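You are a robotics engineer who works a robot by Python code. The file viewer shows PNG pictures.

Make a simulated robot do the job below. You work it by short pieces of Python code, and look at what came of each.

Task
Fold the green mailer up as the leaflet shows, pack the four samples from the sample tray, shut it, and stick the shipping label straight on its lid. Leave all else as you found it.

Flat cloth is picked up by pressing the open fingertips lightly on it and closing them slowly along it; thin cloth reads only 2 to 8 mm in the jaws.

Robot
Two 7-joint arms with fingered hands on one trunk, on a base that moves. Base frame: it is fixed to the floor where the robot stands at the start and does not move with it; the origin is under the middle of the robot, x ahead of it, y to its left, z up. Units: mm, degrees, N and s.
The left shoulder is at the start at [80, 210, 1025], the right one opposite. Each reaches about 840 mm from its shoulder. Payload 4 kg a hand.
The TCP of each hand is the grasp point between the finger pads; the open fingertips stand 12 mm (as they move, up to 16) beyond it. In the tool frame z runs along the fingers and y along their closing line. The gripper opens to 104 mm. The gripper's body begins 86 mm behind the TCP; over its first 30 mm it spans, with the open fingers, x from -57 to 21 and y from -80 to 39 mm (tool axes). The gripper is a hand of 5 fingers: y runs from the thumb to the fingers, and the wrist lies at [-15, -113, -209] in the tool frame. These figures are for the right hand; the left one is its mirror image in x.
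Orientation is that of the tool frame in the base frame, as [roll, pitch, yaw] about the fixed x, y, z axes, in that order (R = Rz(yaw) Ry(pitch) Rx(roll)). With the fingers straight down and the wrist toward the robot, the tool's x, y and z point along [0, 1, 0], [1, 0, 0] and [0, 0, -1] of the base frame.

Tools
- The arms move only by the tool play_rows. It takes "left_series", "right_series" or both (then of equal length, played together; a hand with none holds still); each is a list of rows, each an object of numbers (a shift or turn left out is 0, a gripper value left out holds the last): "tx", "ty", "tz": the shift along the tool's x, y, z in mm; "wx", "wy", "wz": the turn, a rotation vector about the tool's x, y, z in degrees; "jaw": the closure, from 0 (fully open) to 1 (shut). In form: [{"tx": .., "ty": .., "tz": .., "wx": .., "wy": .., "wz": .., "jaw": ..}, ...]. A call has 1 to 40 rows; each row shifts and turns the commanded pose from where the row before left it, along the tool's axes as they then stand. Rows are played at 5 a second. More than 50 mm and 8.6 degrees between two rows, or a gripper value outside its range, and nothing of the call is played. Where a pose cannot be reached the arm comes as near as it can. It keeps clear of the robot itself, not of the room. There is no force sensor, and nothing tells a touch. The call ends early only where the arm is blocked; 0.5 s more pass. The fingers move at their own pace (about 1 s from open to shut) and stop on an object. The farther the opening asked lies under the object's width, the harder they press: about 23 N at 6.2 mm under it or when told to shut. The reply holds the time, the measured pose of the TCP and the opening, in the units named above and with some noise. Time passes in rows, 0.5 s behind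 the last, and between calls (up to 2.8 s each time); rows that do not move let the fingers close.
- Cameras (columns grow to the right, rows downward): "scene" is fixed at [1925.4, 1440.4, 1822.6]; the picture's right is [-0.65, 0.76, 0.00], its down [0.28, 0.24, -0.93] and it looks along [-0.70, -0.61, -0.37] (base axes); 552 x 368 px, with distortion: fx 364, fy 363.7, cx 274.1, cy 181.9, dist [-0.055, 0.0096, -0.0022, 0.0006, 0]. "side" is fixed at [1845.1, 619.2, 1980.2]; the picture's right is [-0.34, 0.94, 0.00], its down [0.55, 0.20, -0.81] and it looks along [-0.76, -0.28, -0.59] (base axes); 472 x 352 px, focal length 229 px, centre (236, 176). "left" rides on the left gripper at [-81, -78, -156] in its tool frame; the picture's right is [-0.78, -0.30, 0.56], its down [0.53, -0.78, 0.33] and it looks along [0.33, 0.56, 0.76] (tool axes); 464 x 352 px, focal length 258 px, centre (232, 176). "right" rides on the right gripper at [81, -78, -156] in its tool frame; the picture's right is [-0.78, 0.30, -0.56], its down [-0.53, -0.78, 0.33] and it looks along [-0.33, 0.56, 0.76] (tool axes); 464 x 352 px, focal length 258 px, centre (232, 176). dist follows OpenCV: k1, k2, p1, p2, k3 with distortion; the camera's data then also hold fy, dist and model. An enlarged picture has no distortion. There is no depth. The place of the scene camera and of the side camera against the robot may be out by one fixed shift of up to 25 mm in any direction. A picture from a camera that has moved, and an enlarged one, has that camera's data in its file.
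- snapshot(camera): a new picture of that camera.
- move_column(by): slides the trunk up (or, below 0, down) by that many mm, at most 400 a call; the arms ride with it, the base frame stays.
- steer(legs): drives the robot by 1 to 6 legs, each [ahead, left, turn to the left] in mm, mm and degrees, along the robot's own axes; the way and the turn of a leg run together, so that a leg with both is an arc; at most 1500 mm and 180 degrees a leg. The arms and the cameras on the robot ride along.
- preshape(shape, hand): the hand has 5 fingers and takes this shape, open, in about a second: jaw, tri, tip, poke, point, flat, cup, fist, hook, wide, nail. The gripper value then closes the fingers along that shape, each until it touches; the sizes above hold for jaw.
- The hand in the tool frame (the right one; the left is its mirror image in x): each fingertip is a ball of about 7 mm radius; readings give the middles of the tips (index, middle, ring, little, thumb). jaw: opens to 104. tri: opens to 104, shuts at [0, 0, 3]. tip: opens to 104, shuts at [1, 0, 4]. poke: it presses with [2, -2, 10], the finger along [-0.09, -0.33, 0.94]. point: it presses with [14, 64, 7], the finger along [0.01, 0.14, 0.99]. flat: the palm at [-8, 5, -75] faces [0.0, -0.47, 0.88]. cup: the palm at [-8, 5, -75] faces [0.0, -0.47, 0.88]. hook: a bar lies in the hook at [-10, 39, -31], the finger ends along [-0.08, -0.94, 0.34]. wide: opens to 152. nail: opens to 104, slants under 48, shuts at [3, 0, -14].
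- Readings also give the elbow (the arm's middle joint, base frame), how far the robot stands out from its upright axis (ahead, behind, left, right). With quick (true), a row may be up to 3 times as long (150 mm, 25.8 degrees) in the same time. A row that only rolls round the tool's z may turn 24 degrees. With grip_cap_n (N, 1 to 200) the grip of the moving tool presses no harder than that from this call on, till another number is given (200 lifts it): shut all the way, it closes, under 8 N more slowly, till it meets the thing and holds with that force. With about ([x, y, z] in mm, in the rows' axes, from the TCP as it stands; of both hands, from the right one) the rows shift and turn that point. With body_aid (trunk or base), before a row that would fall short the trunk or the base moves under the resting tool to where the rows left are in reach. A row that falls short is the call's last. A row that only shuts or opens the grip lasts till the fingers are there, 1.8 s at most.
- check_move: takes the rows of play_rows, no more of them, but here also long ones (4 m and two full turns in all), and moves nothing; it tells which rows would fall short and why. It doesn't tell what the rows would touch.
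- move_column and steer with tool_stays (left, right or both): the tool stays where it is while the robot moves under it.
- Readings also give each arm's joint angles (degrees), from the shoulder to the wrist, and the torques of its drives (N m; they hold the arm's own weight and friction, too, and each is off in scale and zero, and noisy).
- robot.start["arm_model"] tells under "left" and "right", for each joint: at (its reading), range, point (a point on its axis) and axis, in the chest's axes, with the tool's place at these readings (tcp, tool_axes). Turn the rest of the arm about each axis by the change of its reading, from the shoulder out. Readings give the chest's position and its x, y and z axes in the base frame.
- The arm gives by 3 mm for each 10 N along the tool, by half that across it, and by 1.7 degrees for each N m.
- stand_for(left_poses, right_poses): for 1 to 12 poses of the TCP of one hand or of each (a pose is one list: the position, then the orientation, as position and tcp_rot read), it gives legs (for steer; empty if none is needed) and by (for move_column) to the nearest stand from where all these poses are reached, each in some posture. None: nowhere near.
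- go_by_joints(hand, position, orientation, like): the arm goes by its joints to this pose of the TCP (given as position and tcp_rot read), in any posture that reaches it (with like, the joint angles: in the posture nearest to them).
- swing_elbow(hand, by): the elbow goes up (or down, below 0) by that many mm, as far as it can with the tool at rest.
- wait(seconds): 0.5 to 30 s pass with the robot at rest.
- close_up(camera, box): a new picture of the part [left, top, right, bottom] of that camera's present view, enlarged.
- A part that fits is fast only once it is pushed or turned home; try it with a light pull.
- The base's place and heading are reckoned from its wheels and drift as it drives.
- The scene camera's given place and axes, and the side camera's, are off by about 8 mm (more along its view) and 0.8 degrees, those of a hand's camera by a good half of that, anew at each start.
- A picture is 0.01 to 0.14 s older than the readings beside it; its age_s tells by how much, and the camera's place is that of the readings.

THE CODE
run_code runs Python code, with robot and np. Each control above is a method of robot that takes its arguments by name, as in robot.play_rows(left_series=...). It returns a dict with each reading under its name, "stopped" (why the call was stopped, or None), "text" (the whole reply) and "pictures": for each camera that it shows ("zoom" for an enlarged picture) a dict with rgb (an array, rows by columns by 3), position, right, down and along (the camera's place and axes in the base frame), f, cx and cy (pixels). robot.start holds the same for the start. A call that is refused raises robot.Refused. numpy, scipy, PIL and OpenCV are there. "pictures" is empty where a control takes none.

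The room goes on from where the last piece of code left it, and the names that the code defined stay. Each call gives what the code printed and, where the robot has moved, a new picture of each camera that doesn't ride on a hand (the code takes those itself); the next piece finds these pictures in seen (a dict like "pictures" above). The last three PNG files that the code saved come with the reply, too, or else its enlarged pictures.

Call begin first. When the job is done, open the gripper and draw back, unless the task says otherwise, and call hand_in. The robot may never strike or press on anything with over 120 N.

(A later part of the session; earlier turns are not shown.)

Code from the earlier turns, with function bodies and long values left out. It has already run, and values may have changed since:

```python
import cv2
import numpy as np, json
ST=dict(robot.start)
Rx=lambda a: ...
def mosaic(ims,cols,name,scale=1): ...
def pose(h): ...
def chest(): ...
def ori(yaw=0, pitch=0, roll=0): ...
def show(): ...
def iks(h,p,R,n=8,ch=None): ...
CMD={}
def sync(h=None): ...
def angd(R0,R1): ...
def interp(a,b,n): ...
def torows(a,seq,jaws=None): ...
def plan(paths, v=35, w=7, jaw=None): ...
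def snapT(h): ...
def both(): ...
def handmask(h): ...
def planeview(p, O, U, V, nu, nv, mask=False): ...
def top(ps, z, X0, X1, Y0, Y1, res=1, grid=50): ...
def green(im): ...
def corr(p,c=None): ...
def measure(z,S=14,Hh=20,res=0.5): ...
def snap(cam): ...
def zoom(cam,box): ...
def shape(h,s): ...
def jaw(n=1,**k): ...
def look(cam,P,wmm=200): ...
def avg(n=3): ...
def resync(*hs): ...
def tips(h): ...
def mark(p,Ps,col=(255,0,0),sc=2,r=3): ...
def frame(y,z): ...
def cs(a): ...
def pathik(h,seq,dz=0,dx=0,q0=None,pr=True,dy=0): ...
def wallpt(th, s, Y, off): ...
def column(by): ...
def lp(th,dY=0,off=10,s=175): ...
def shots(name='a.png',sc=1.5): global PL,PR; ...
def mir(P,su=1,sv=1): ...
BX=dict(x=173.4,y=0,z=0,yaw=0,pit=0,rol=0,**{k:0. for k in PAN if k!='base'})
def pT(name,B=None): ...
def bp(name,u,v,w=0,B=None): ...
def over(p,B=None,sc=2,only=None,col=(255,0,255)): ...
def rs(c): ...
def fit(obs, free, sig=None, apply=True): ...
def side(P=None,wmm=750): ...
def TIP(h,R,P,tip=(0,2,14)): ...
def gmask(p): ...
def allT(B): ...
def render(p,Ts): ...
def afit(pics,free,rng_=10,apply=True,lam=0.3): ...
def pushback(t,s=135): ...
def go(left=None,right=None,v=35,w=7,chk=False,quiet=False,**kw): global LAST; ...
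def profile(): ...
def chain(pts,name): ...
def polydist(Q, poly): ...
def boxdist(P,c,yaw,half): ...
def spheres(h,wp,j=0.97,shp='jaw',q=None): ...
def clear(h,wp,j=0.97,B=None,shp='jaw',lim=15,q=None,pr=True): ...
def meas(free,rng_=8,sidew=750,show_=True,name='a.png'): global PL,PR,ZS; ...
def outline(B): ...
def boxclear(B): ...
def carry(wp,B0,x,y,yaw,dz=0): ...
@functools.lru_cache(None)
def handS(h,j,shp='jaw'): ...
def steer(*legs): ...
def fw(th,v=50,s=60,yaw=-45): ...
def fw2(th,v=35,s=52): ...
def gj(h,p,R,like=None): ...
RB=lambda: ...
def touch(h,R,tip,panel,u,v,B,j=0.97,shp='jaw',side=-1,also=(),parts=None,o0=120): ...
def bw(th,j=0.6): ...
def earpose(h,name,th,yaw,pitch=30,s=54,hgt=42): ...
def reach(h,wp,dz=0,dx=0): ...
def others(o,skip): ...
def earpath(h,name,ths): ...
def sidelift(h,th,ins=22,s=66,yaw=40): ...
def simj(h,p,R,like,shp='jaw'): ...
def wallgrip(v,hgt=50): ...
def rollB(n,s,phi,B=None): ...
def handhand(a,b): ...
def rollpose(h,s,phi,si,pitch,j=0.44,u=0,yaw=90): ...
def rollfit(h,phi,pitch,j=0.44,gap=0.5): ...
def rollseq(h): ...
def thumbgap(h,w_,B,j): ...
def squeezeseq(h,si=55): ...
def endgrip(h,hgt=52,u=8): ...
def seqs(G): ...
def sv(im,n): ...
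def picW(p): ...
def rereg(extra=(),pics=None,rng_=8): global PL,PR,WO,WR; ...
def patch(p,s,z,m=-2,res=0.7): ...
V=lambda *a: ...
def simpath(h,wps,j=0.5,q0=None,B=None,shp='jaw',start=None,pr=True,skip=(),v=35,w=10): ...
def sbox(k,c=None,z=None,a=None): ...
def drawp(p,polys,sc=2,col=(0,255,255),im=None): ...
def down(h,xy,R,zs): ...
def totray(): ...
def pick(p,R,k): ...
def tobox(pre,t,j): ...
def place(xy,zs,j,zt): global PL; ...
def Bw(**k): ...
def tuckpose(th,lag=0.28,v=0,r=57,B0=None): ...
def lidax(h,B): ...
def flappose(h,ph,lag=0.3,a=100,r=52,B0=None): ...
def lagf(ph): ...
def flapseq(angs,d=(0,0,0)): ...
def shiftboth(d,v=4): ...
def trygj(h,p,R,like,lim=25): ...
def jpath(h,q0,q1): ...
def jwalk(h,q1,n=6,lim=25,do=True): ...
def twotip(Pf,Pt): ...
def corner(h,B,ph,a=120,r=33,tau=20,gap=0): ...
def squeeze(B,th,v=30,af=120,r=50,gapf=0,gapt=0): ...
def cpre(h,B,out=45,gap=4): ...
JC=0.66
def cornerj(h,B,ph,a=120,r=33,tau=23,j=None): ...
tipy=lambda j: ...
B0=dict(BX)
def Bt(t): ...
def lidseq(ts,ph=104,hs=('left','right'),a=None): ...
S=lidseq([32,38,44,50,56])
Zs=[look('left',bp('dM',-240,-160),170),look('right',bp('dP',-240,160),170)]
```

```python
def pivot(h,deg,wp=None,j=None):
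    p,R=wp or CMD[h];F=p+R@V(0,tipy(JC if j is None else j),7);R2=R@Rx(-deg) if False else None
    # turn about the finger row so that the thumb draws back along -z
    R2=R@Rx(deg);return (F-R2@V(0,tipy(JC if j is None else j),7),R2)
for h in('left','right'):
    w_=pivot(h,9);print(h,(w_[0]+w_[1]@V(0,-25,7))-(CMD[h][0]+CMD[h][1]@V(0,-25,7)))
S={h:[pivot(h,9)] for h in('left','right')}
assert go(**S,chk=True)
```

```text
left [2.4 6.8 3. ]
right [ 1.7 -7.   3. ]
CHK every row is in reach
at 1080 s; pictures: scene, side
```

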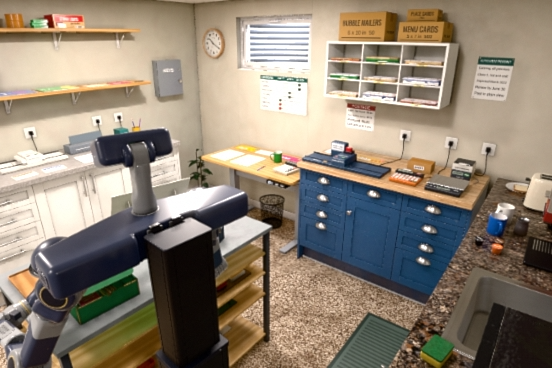

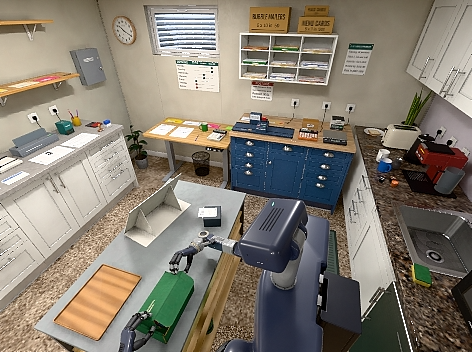

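```python
A,N,E=lidax('left',BX)
S['left']=[(S['left'][0][0]+N*3,S['left'][0][1])]
go(**S,v=5,w=2)
A,N,E=lidax('right',BX);p,R=CMD['right']
wp=[(p-N*7+E*2,R),(p-N*14+E*50,R)]
assert go(right=wp,chk=True);go(right=wp,v=8)
BX.update(dM=90,dP=90);meas(['x','y','yaw','lid'],rng_=3)
Zs=[look('left',bp('dM',-240,-160),170),look('right',bp('dP',-240,160),200)]
mosaic([cv2.resize(np.clip(z['rgb']*1.3,0,255).astype(np.uint8),(696,528),interpolation=cv2.INTER_CUBIC) for z in Zs],2,'b.png')
```

```text
left at [119.5 288.5 143.9] dev [-1.2 -1.4  0.8] ang 0.1 w 36.1 J [41, 38, -50, 52, 122, -91, -65]
right at [112.9  67.2 144.5] dev [ 1.5  0.6 -1. ] ang 0.4 w 35.9 J [38, 38, -44, 50, 120, -94, -65]
CHK every row is in reach
right at [118.2  15.9 157.4] dev [ 0.8 -0.4  0.6] ang 0.4 w 35.9 J [40, 44, -43, 43, 121, -100, -66]
{'x': 137.6, 'y': 177.1, 'yaw': -182.4, 'lid': 53.5} cost 8146
at 1084 s; pictures: scene, side, a.png, b.png
```

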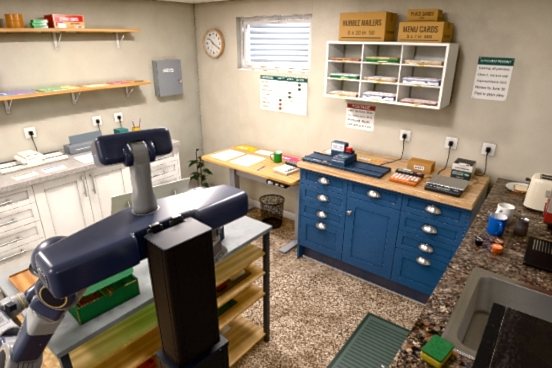

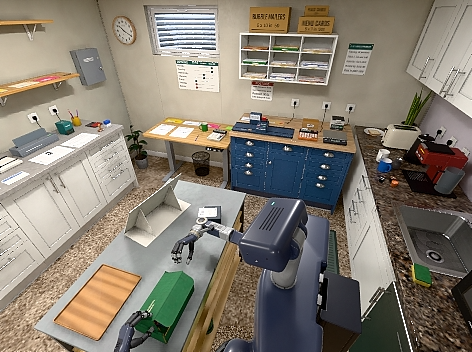

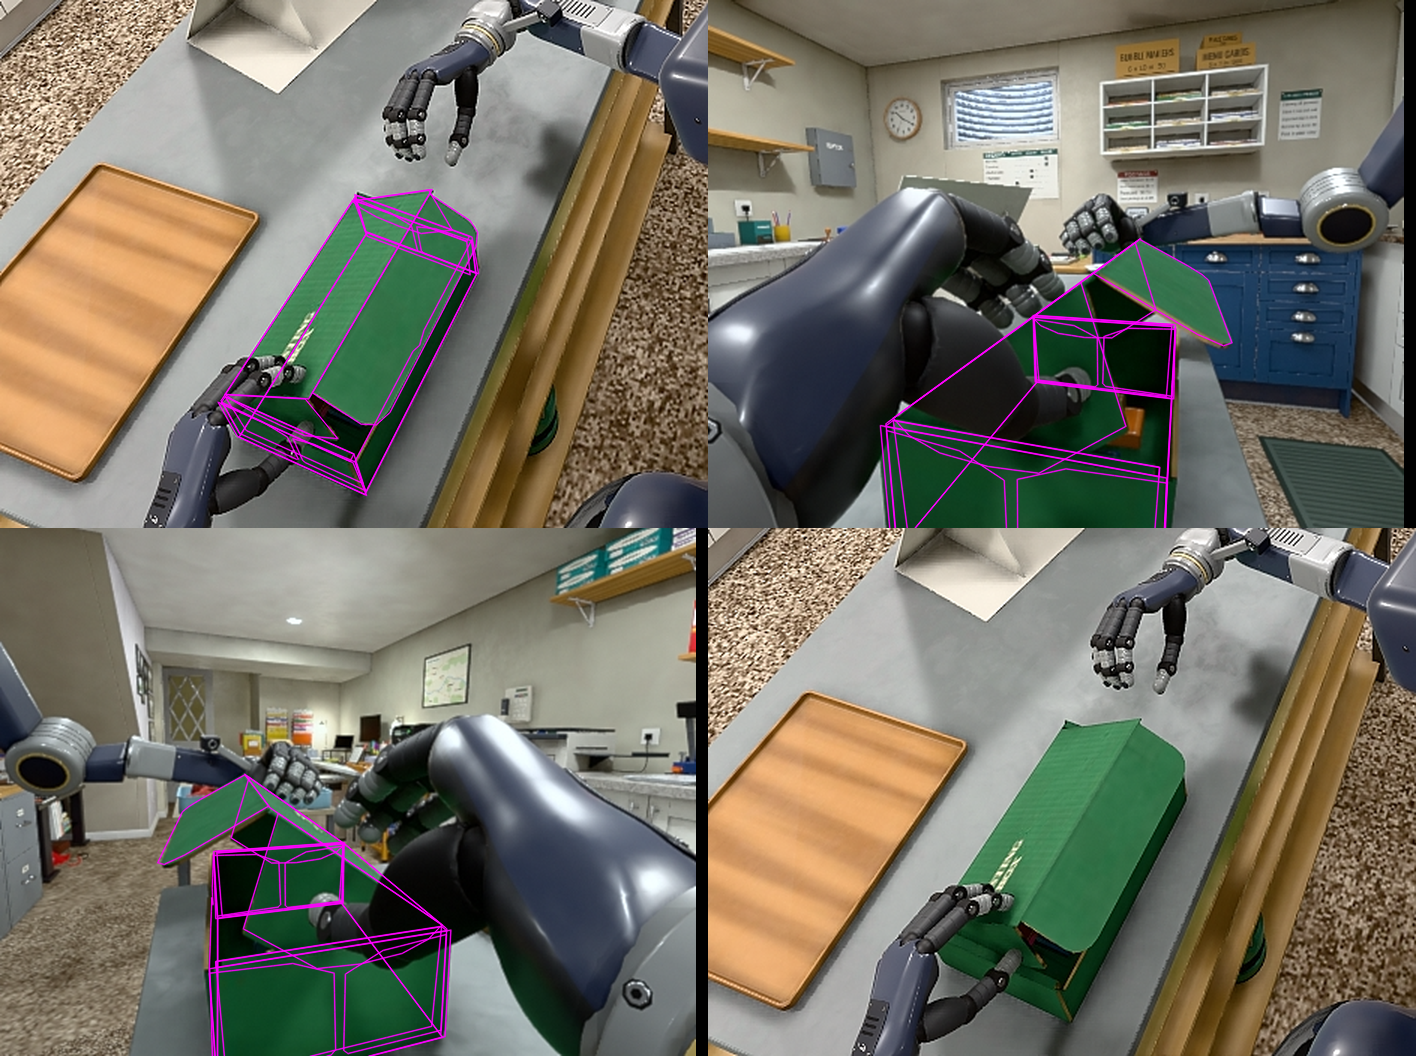

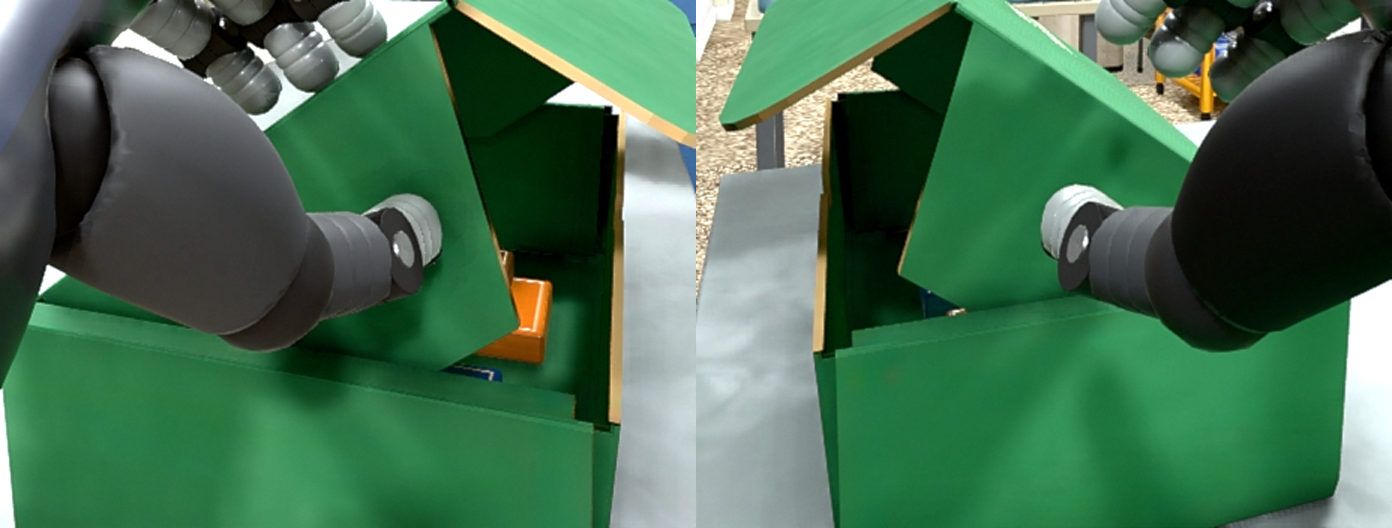

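```python
B0=dict(BX);VS=35
def sq(be,th,gf=0,gt=0,r=50,af=120):
    B=dict(B0);B['lid']=be;return squeeze(B,th,v=VS,af=af,r=r,gapf=gf,gapt=gt)
s0=sq(53.5,66,5,5)
p,R=CMD['right']
pre=(s0[0]-s0[1][:,2]*60,s0[1])
mid=(V(110,20,240),interp((p,R),pre,2)[0][1])
print(s0[0],s0[2]);simpath('right',[(p+[0,0,50],R),mid,pre,s0[:2]],0.35)
path=[(p+[0,0,50],R),mid,pre,s0[:2]]+[sq(53.5,t)[:2] for t in(75,90,100,110)]+[sq(b,110)[:2] for b in(60,67)]
go(right=path,chk=True)
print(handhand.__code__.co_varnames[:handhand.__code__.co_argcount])
for w_ in path[3:]:
    n1,P1,r1=spheres('right',w_,0.45);n2,P2,r2=spheres('left',CMD['left'],0.66);D=np.linalg.norm(P1[:,None]-P2[None],axis=2)-r1[:,None]-r2[None];print(round(D.min()),end=' ')
```

```text
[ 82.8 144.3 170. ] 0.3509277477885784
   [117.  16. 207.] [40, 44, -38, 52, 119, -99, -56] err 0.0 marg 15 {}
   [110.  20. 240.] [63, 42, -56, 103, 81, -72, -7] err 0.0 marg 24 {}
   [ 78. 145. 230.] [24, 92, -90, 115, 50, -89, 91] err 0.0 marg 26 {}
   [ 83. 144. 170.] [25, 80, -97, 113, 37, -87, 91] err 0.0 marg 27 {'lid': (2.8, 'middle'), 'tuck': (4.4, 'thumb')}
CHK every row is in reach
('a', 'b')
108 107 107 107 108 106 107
at 1084 s; pictures: scene, side
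```

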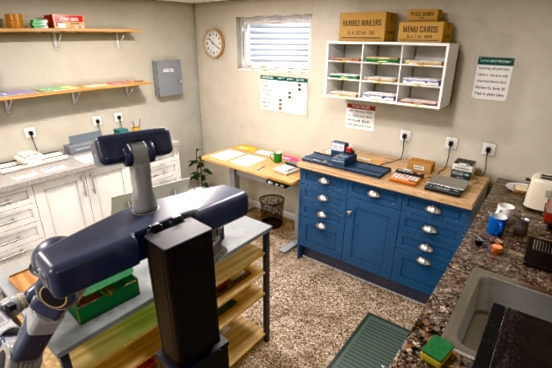

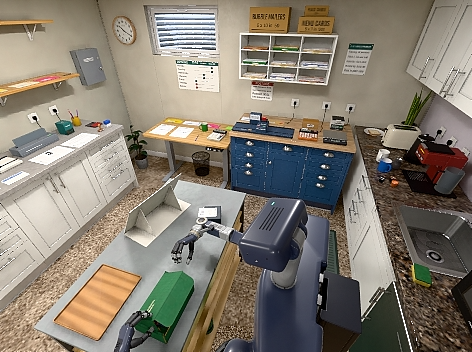

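```python
go(right=path[:3]);jaw(right=0.35,cap=15);go(right=path[3],v=20)
def sqgo(be,th,gf=0,gt=0,**k):
    w_=sq(be,th,gf,gt,**k);print('j',round(w_[2],2));go(right=[w_],v=6,w=3)
sqgo(53.5,68,1,0)
meas(None,name='b.png')
sqgo(54,80,0,0);sqgo(54.5,93,0,0)
BX.update(tuck=88);meas(['x','y','yaw','lid','tuck'],rng_=3)
```

```text
right at [ 79.3 145.4 230.9] dev [1.2 0.9 1.1] ang 0.5 w 36.1 J [18, 61, -68, 116, 25, -110, 66]
right w 66.6 tips [[6.1, 41.0, 4.0], [-10.8, 40.0, 4.3], [-28.4, 40.7, 0.3], [-43.3, 41.1, -11.7], [0.4, -42.1, 2.5]]
right at [ 84.4 146.3 170.3] dev [1.6 2.  0.3] ang 0.4 w 66.5 J [23, 54, -78, 114, 17, -100, 67]
j 0.4
right at [ 84.3 145.  166.3] dev [1.4 0.7 0.9] ang 0.3 w 62.0 J [24, 52, -81, 115, 13, -99, 68]
j 0.44
right at [ 84.7 146.  160.3] dev [1.2 1.7 1.3] ang 0.3 w 61.0 J [28, 51, -90, 117, 2, -95, 73]
j 0.48
right at [ 85.5 146.6 155.5] dev [-0.1  2.4  2.4] ang 0.3 w 56.8 J [31, 48, -100, 118, -12, -92, 78]
{'x': 140.6, 'y': 179.0, 'yaw': -180.9, 'lid': 57.3, 'tuck': 80.3} cost 8269
at 1093 s; pictures: scene, side, b.png, a.png
```

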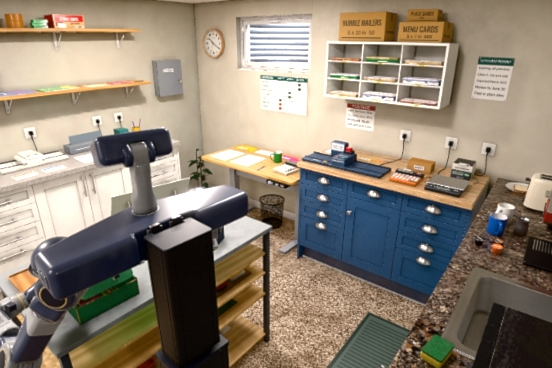

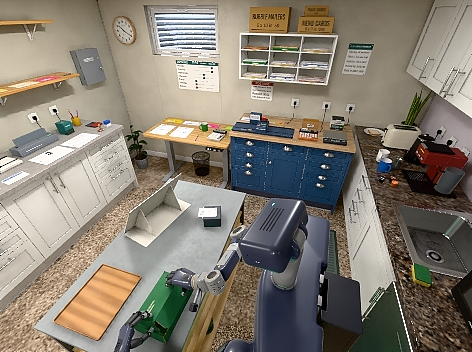

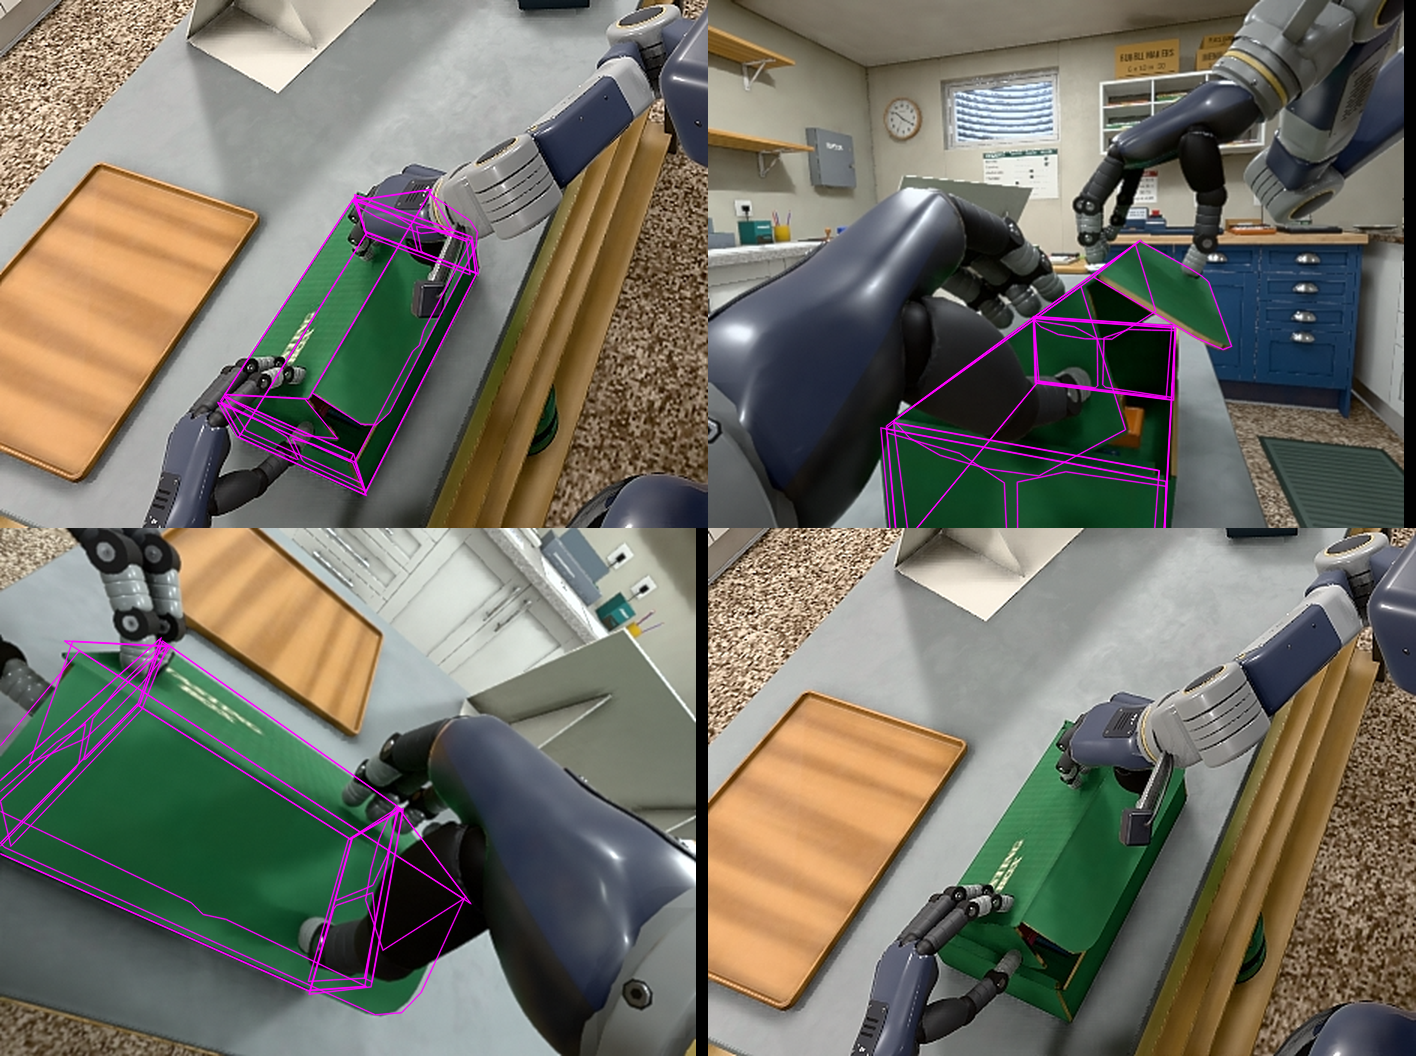

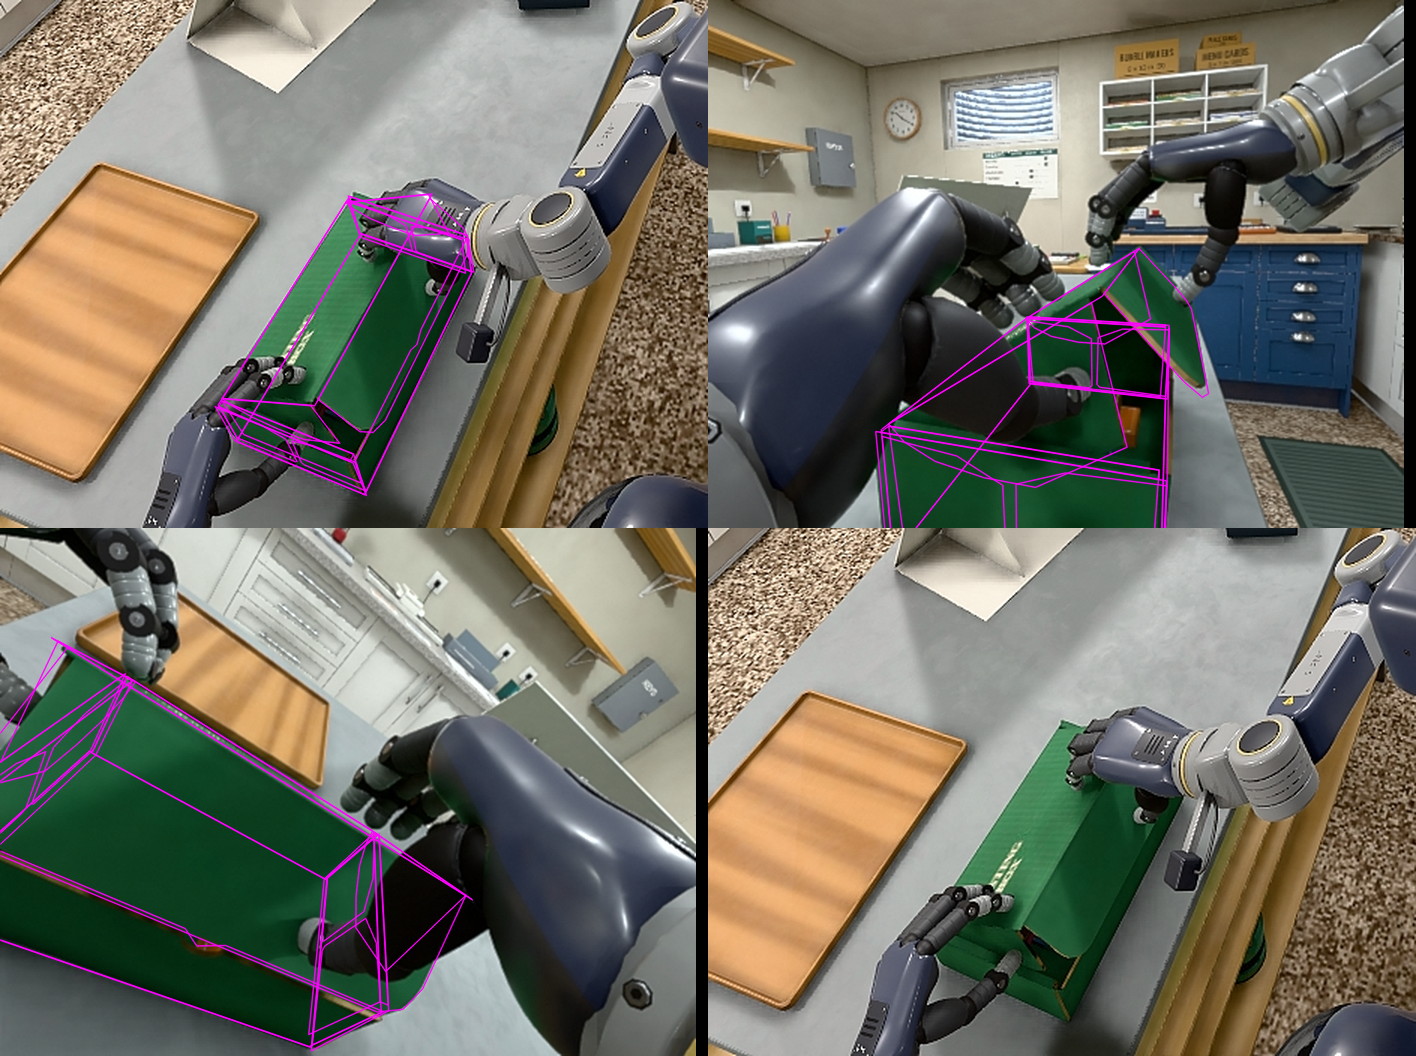

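```python
p,R=CMD['left'];A,N,E=lidax('left',BX)
Rb=RB()@ori(-86)
bs=touch('left',Rb,(0,0,7),'back',-76.2-52,25,BX,j=0.3);print(bs[0]);clear('left',bs,0.3,lim=10)
out=RB()@V(1,0,0)
w1=(p-N*4+E*50,R);w2=(V(170,380,220),interp((p,R),bs,2)[0][1]);w3=(bs[0]+out*15+[0,110,120],Rb);w4=(bs[0]+out*12+[0,0,70],Rb);w5=(bs[0]+out*8,Rb)
LP=[w1,w2,w3,w4,w5]
simpath('left',LP,0.4)
cur=CMD['left'];mn=999
for w_ in LP:
    for s in interp(cur,w_,6):
        n1,P1,r1=spheres('right',CMD['right'],0.45,q=np.array(ST['right_joint angles']));n2,P2,r2=spheres('left',s,0.3);mn=min(mn,(np.linalg.norm(P1[:,None]-P2[None],axis=2)-r1[:,None]-r2[None]).min())
    cur=w_;print(round(mn),end=' ')
go(left=LP,chk=True)
```

```text
[232.6 152.5  61.6]
    left [232.6 152.5  61.6] {'back': (0.0, 'index'), 'lid': (0.3, 'index')}
   [124. 340. 146.] [41, 41, -40, 45, 117, -101, -66] err 0.0 marg 14 {}
   [170. 380. 220.] [44, 65, -55, 52, 115, -96, -64] err 0.0 marg 16 {}
   [248. 262. 182.] [20, 75, -62, 46, 92, -82, -64] err 0.0 marg 22 {}
   [245. 152. 132.] [3, 70, -55, 37, 83, -74, -61] err 0.0 marg 35 {}
   [241. 152.  62.] [0, 64, -50, 31, 78, -69, -69] err 0.0 marg 29 {'back': (7.6, 'index'), 'lid': (8.0, 'index')}
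104 104 104 87 59 CHK every row is in reach
at 1093 s; pictures: scene, side
```

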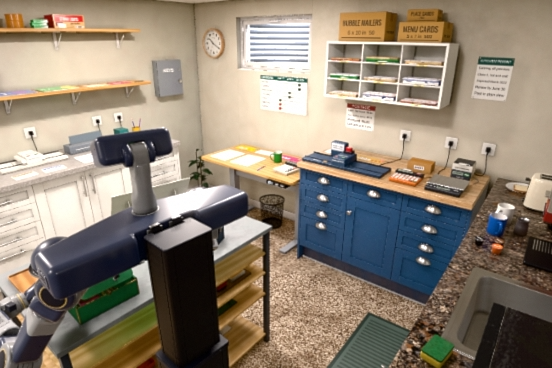

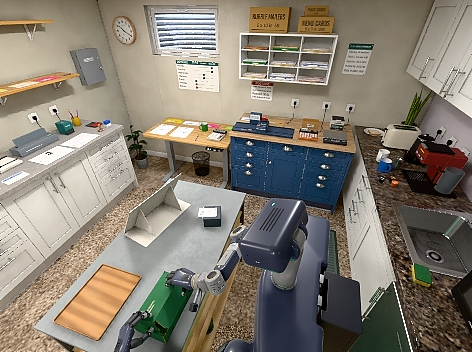

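```python
for yw in(-86,-84,-82,-80):
    Rb=RB()@ori(yw);a_=touch('left',Rb,(0,0,7),'back',-76.2-48,20,BX,j=0.3,parts=['index']);b_=touch('left',Rb,(0,0,7),'back',-76.2-48,20,BX,j=0.3,parts=['thumb']);print(yw,a_[0],b_[0])
Rb=RB()@ori(-94)
for yw in(-90,-94,-97):
    Rb=RB()@ori(yw);a_=touch('left',Rb,(0,0,7),'back',-76.2-48,20,BX,j=0.3,parts=['index']);b_=touch('left',Rb,(0,0,7),'back',-76.2-48,20,BX,j=0.3,parts=['thumb']);print(yw,a_[0],b_[0])
```

```text
-86 [233.3 157.5  57.6] [232.6 157.5  57.6]
-84 [231.8 157.5  57.6] [234.  157.5  57.6]
-82 [230.2 157.5  57.6] [235.5 157.4  57.6]
-80 [228.6 157.6  57.6] [237.  157.4  57.6]
-90 [236.4 157.4  57.6] [229.5 157.5  57.6]
-94 [239.4 157.4  57.6] [226.5 157.6  57.6]
-97 [241.7 157.3  57.6] [224.3 157.6  57.6]
at 1093 s; pictures: none, as the robot has not moved
```

```python
Rb=RB()@ori(-85.3);bs=(V(233,158,58),Rb)
w3=(bs[0]+out*15+[0,110,120],Rb);w4=(bs[0]+out*12+[0,0,70],Rb);w5=(bs[0]+out*8,Rb)
assert go(left=[w1,w2,w3,w4,w5],chk=True)
go(left=w1,v=12);go(left=[w2,w3]);jaw(left=0.3);go(left=[w4,w5],v=25)
go(left=(bs[0]+out*1,Rb),v=4)
meas(['x','y','yaw','lid','tuck'],rng_=2)
p,R=pose('right');Pt=p+R@V(0,ST['right_fingertips'][4][1],7);Pf=p+R@V(-3,ST['right_fingertips'][1][1],7)
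loc=lambda k,P:(lambda T:T[:3,:3].T@(P-T[:3,3]))(pT(k))
print('thumb on tuck',loc('tuck',Pt),'fingers on lid',loc('lid',Pf))
```

```text
CHK every row is in reach
left at [123.3 340.9 148.3] dev [-0.2  1.   1.8] ang 0.1 w 35.4 J [44, 42, -49, 47, 124, -98, -66]
left at [246.1 267.3 178.2] dev [-1.9 -0.4  0.2] ang 0.3 w 35.5 J [22, 75, -64, 48, 94, -80, -62]
left w 72.8 tips [[-6.6, 43.2, 4.1], [12.1, 43.0, 4.2], [26.8, 43.8, -0.3], [42.2, 45.3, -13.7], [0.1, -44.6, 3.0]]
left at [240.2 157.5  58.6] dev [-0.8 -0.3  0.6] ang 0.2 w 73.3 J [4, 66, -65, 34, 90, -65, -66]
left at [232.9 157.5  59.8] dev [-1.1 -0.5  1.8] ang 0.2 w 73.3 J [6, 65, -66, 37, 89, -65, -65]
{'x': 142.8, 'y': 176.5, 'yaw': -181.8, 'lid': 56.8, 'tuck': 85.1} cost 22722
thumb on tuck [-353.4   32.2   -8.9] fingers on lid [-281.3   36.3  -11.5]
at 1101 s; pictures: scene, side, a.png
```

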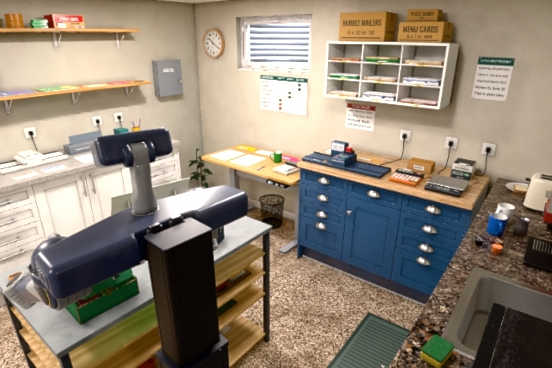

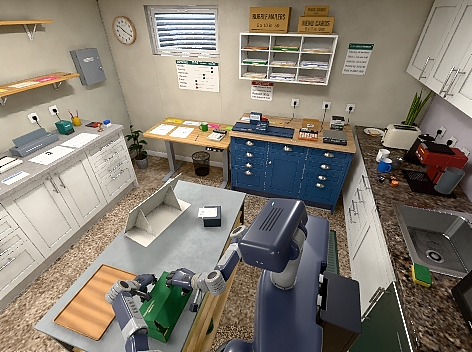

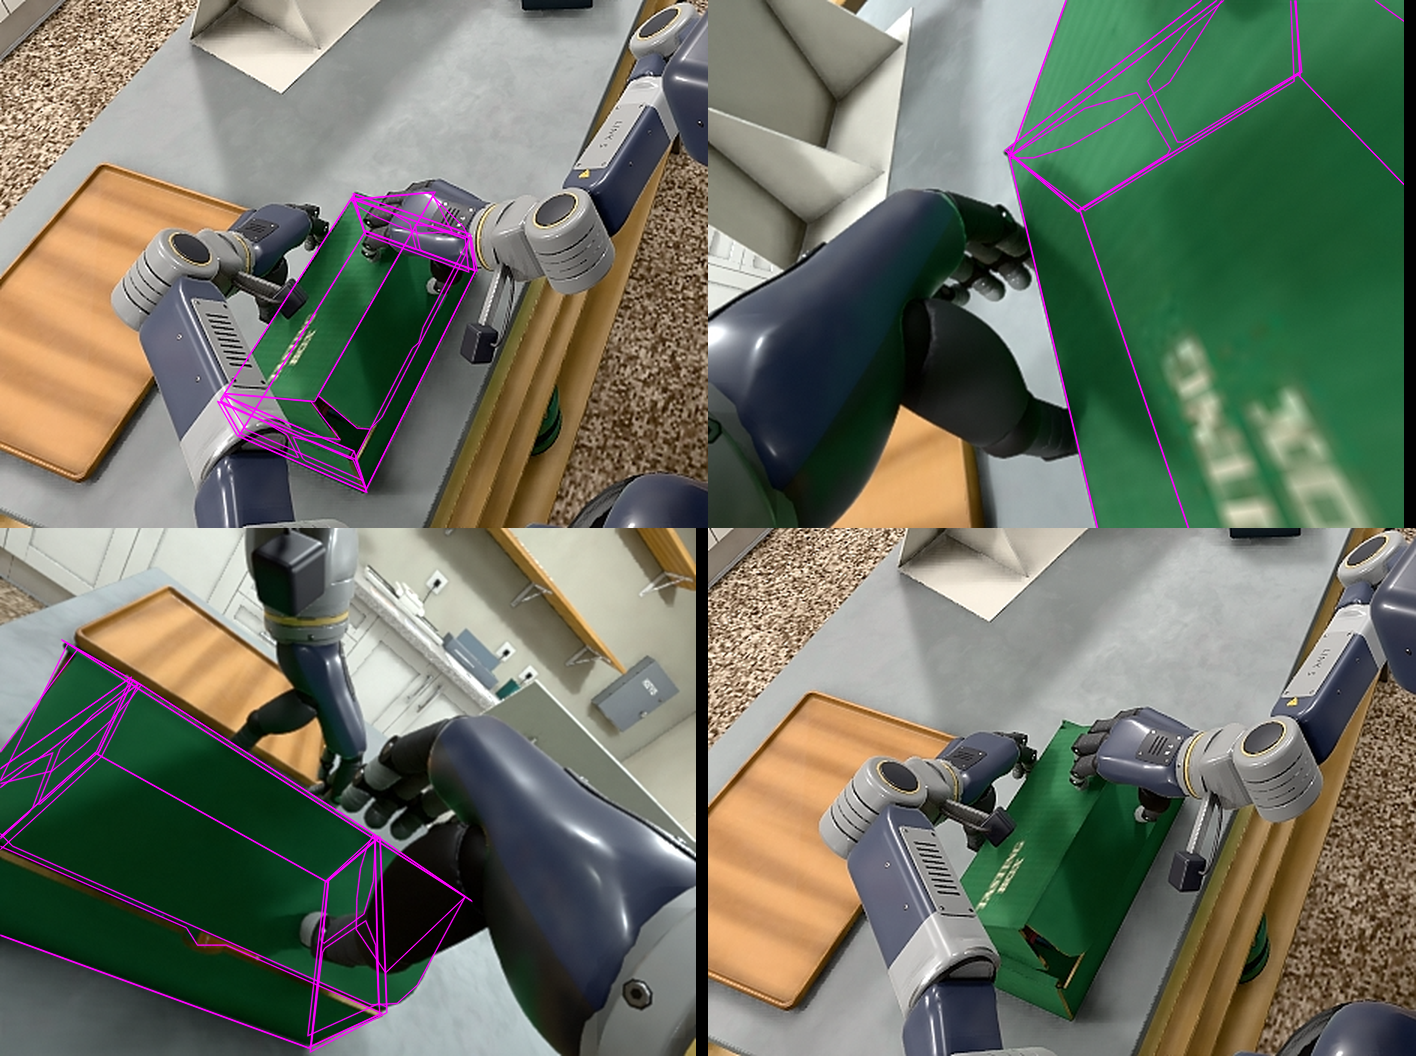

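```python
B0=dict(BX);B0.update(x=142,y=177,yaw=-181.5)
TT=V(0,-35,7)
def thp(be,th,pitch,r=47.5,v=33,TT=TT):
    B=dict(B0);B.update(lid=be,tuck=th);R=ori(B['yaw']+180,pitch);return (bp('tuck',-306-r,v,-9,B)-R@TT,R)
print(np.degrees(np.arcsin(CMD['right'][1][2,1])),CMD['right'][0],thp(56.8,87,22)[0])
wp=[thp(56.8,t,22) for t in(92,98,104)]
for w_ in wp:clear('right',w_,0.48,Bw(tuck=104),lim=6)
assert go(right=wp,chk=True);go(right=wp,v=4)
print(ST['right_joint torques'],ST['right_fingertips'])
BX['tuck']=100;meas(['lid','tuck'],rng_=2)
Zs=[look('side',bp('tuck',-360,-106),200),look('right',bp('tuck',-379,-20),170)]
mosaic([cv2.resize(np.clip(z['rgb']*1.5,0,255).astype(np.uint8),(696,528),interpolation=cv2.INTER_CUBIC) for z in Zs],2,'b.png')
```

```text
23.844940674046068 [ 85.6 144.2 153.1] [ 87.4 145.4 151.8]
    right [ 90.4 145.3 148.8] {'lid': (-3.0, 'middle')}
    right [ 94.4 145.2 145.6] {'lid': (-3.5, 'middle'), 'tuck': (3.9, 'thumb')}
    right [ 98.6 145.1 142.9] {'lid': (-3.4, 'middle'), 'tuck': (-1.0, 'thumb')}
CHK every row is in reach
right at [ 98.4 145.4 143.1] dev [-0.2  0.3  0.2] ang 0.2 w 57.0 J [31, 49, -98, 115, -9, -88, 77]
[0.76, 10.64, 4.27, 3.47, -1.1, 0.41, 0.07] [[6.4, 35.3, 3.2], [-10.3, 34.5, 4.7], [-27.5, 35.4, -0.2], [-44.3, 37.7, -13.9], [-0.2, -36.7, 3.9]]
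{'lid': 58.0, 'tuck': 100.6} cost 25469
at 1103 s; pictures: scene, side, a.png, b.png
```

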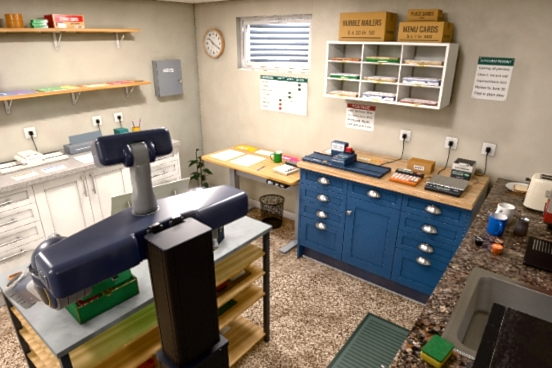

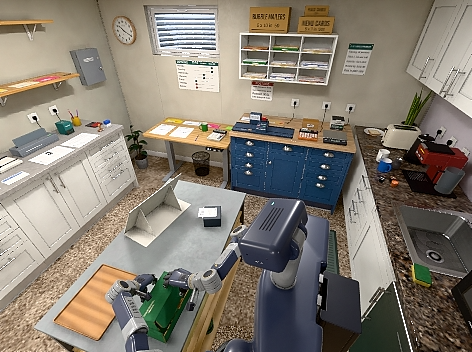

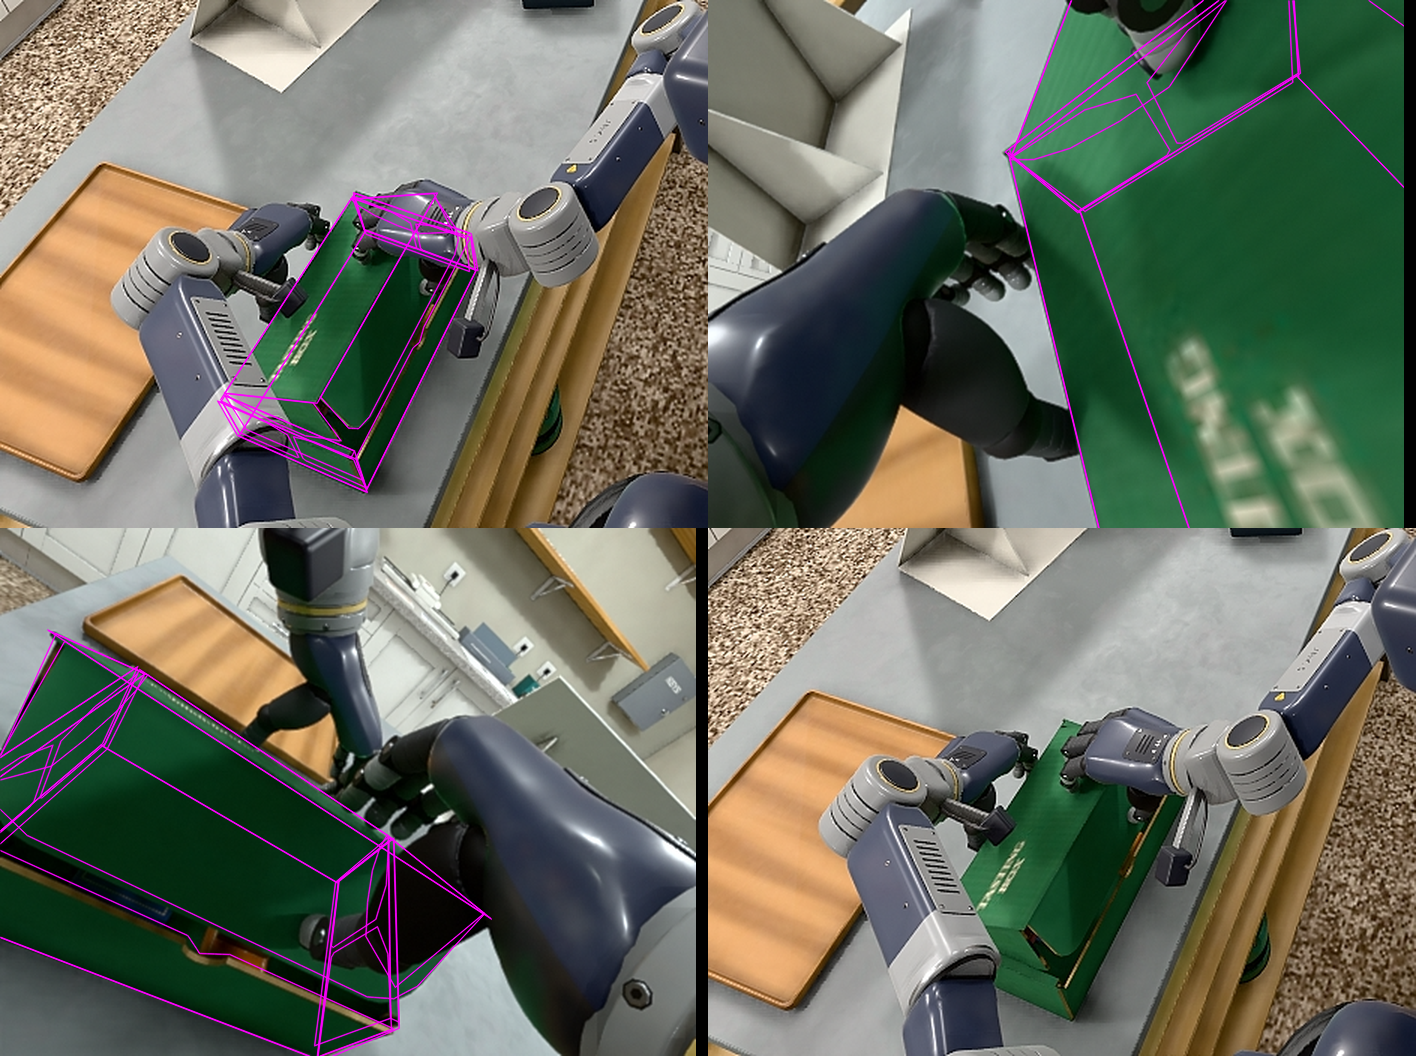

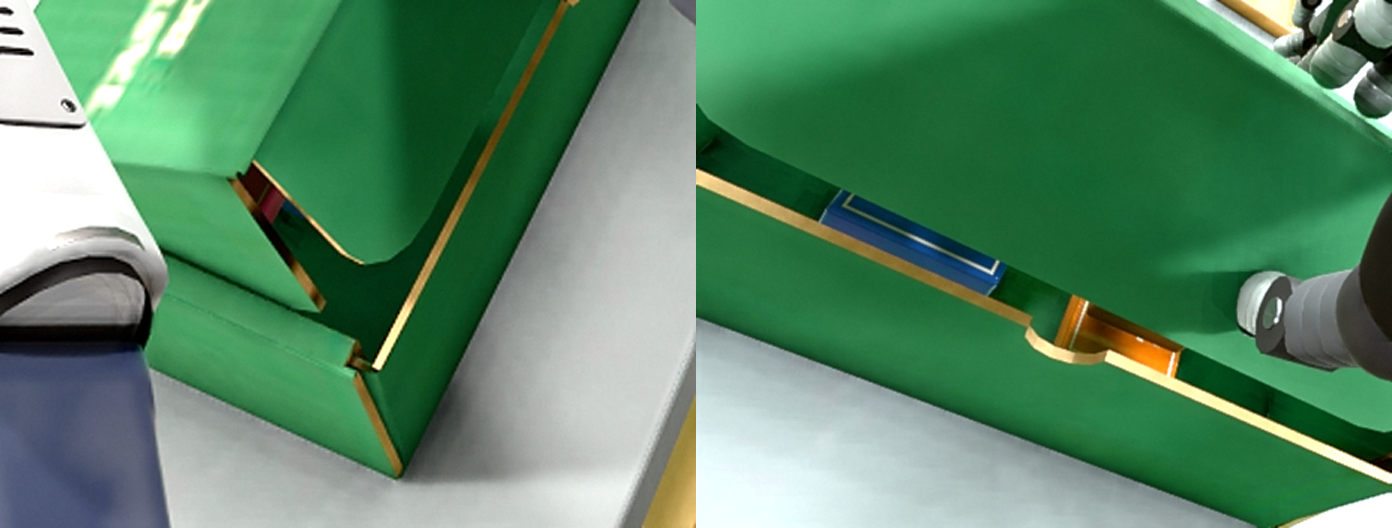

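```python
wp=[thp(57,107.5,22),thp(59,108,23),thp(61,108,25),thp(63.5,108,27.5)]
assert go(right=wp,chk=True);go(right=wp,v=3,w=2)
print(ST['right_joint torques'],ST['right_fingertips'])
BX.update(tuck=104,lid=64.5);meas(None)
def zz():
    Zs=[look('side',bp('front',150,-100),200),look('right',bp('front',150,-20),170)]
    mosaic([cv2.resize(np.clip(z['rgb']*1.5,0,255).astype(np.uint8),(696,528),interpolation=cv2.INTER_CUBIC) for z in Zs],2,'b.png')
zz()
```

```text
CHK every row is in reach
right at [ 96.9 147.3 129. ] dev [0.8 2.1 2.2] ang 0.2 w 54.8 J [34, 47, -107, 114, -20, -86, 83]
[1.0, 8.81, 4.46, 3.39, -1.2, 0.42, 0.09] [[6.4, 35.3, 3.2], [-10.3, 34.5, 4.7], [-27.5, 35.4, -0.2], [-44.3, 37.7, -13.9], [-0.8, -35.4, 2.7]]
at 1105 s; pictures: scene, side, a.png, b.png
```

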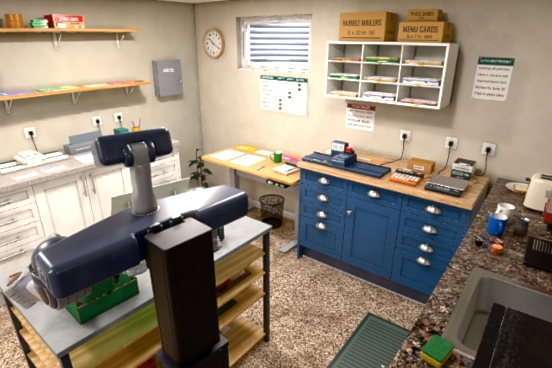

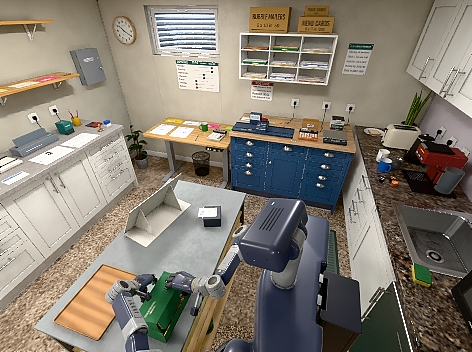

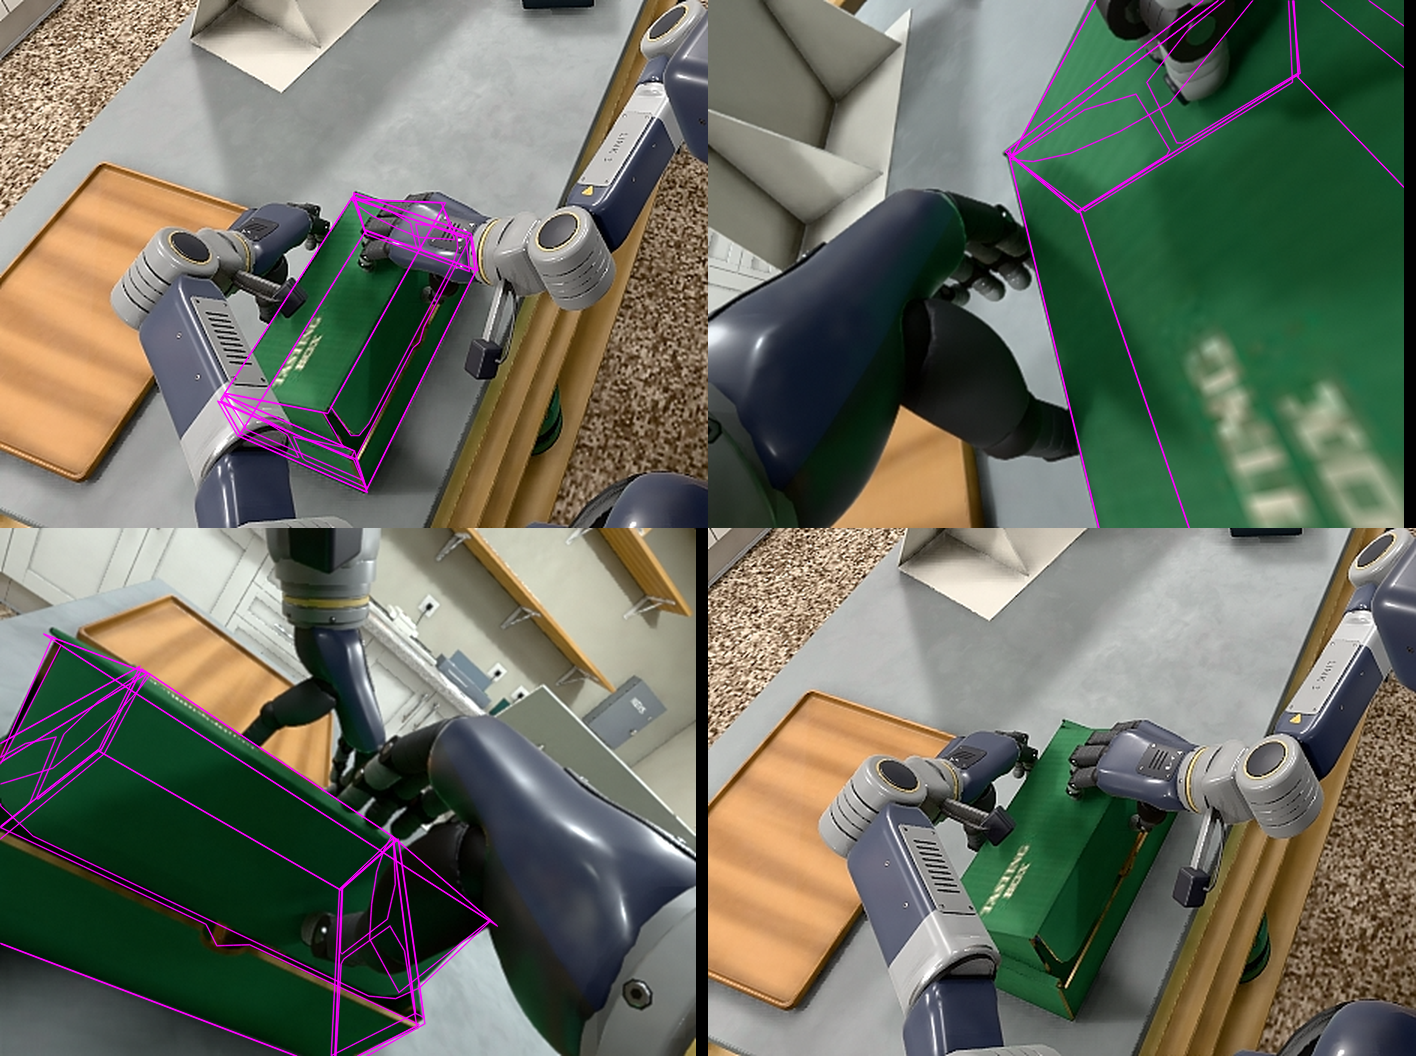

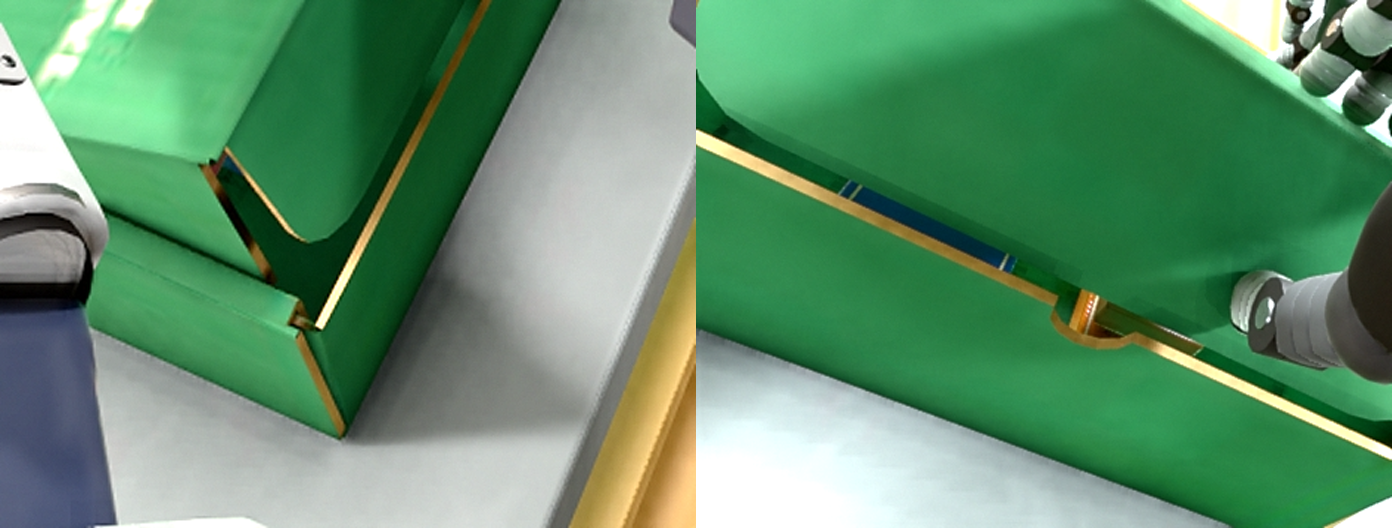

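```python
wp=[thp(65.5,106.5,28.5),thp(67.2,105,29.3),thp(68.8,103.5,30)]
assert go(right=wp,chk=True);go(right=wp,v=3,w=2)
print(ST['right_joint torques'],ST['right_fingertips'])
BX.update(tuck=100,lid=68);meas(None);zz()
```

```text
CHK every row is in reach
right at [ 91.6 145.2 116.8] dev [ 1.4 -0.1  1.6] ang 0.2 w 56.0 J [36, 46, -112, 113, -26, -85, 87]
[1.1, 8.36, 3.49, 3.72, -0.88, 0.1, 0.09] [[6.4, 35.3, 3.2], [-11.3, 34.4, 5.7], [-27.5, 35.4, -0.2], [-44.3, 37.7, -13.9], [0.3, -36.3, 3.2]]
at 1107 s; pictures: scene, side, a.png, b.png
```

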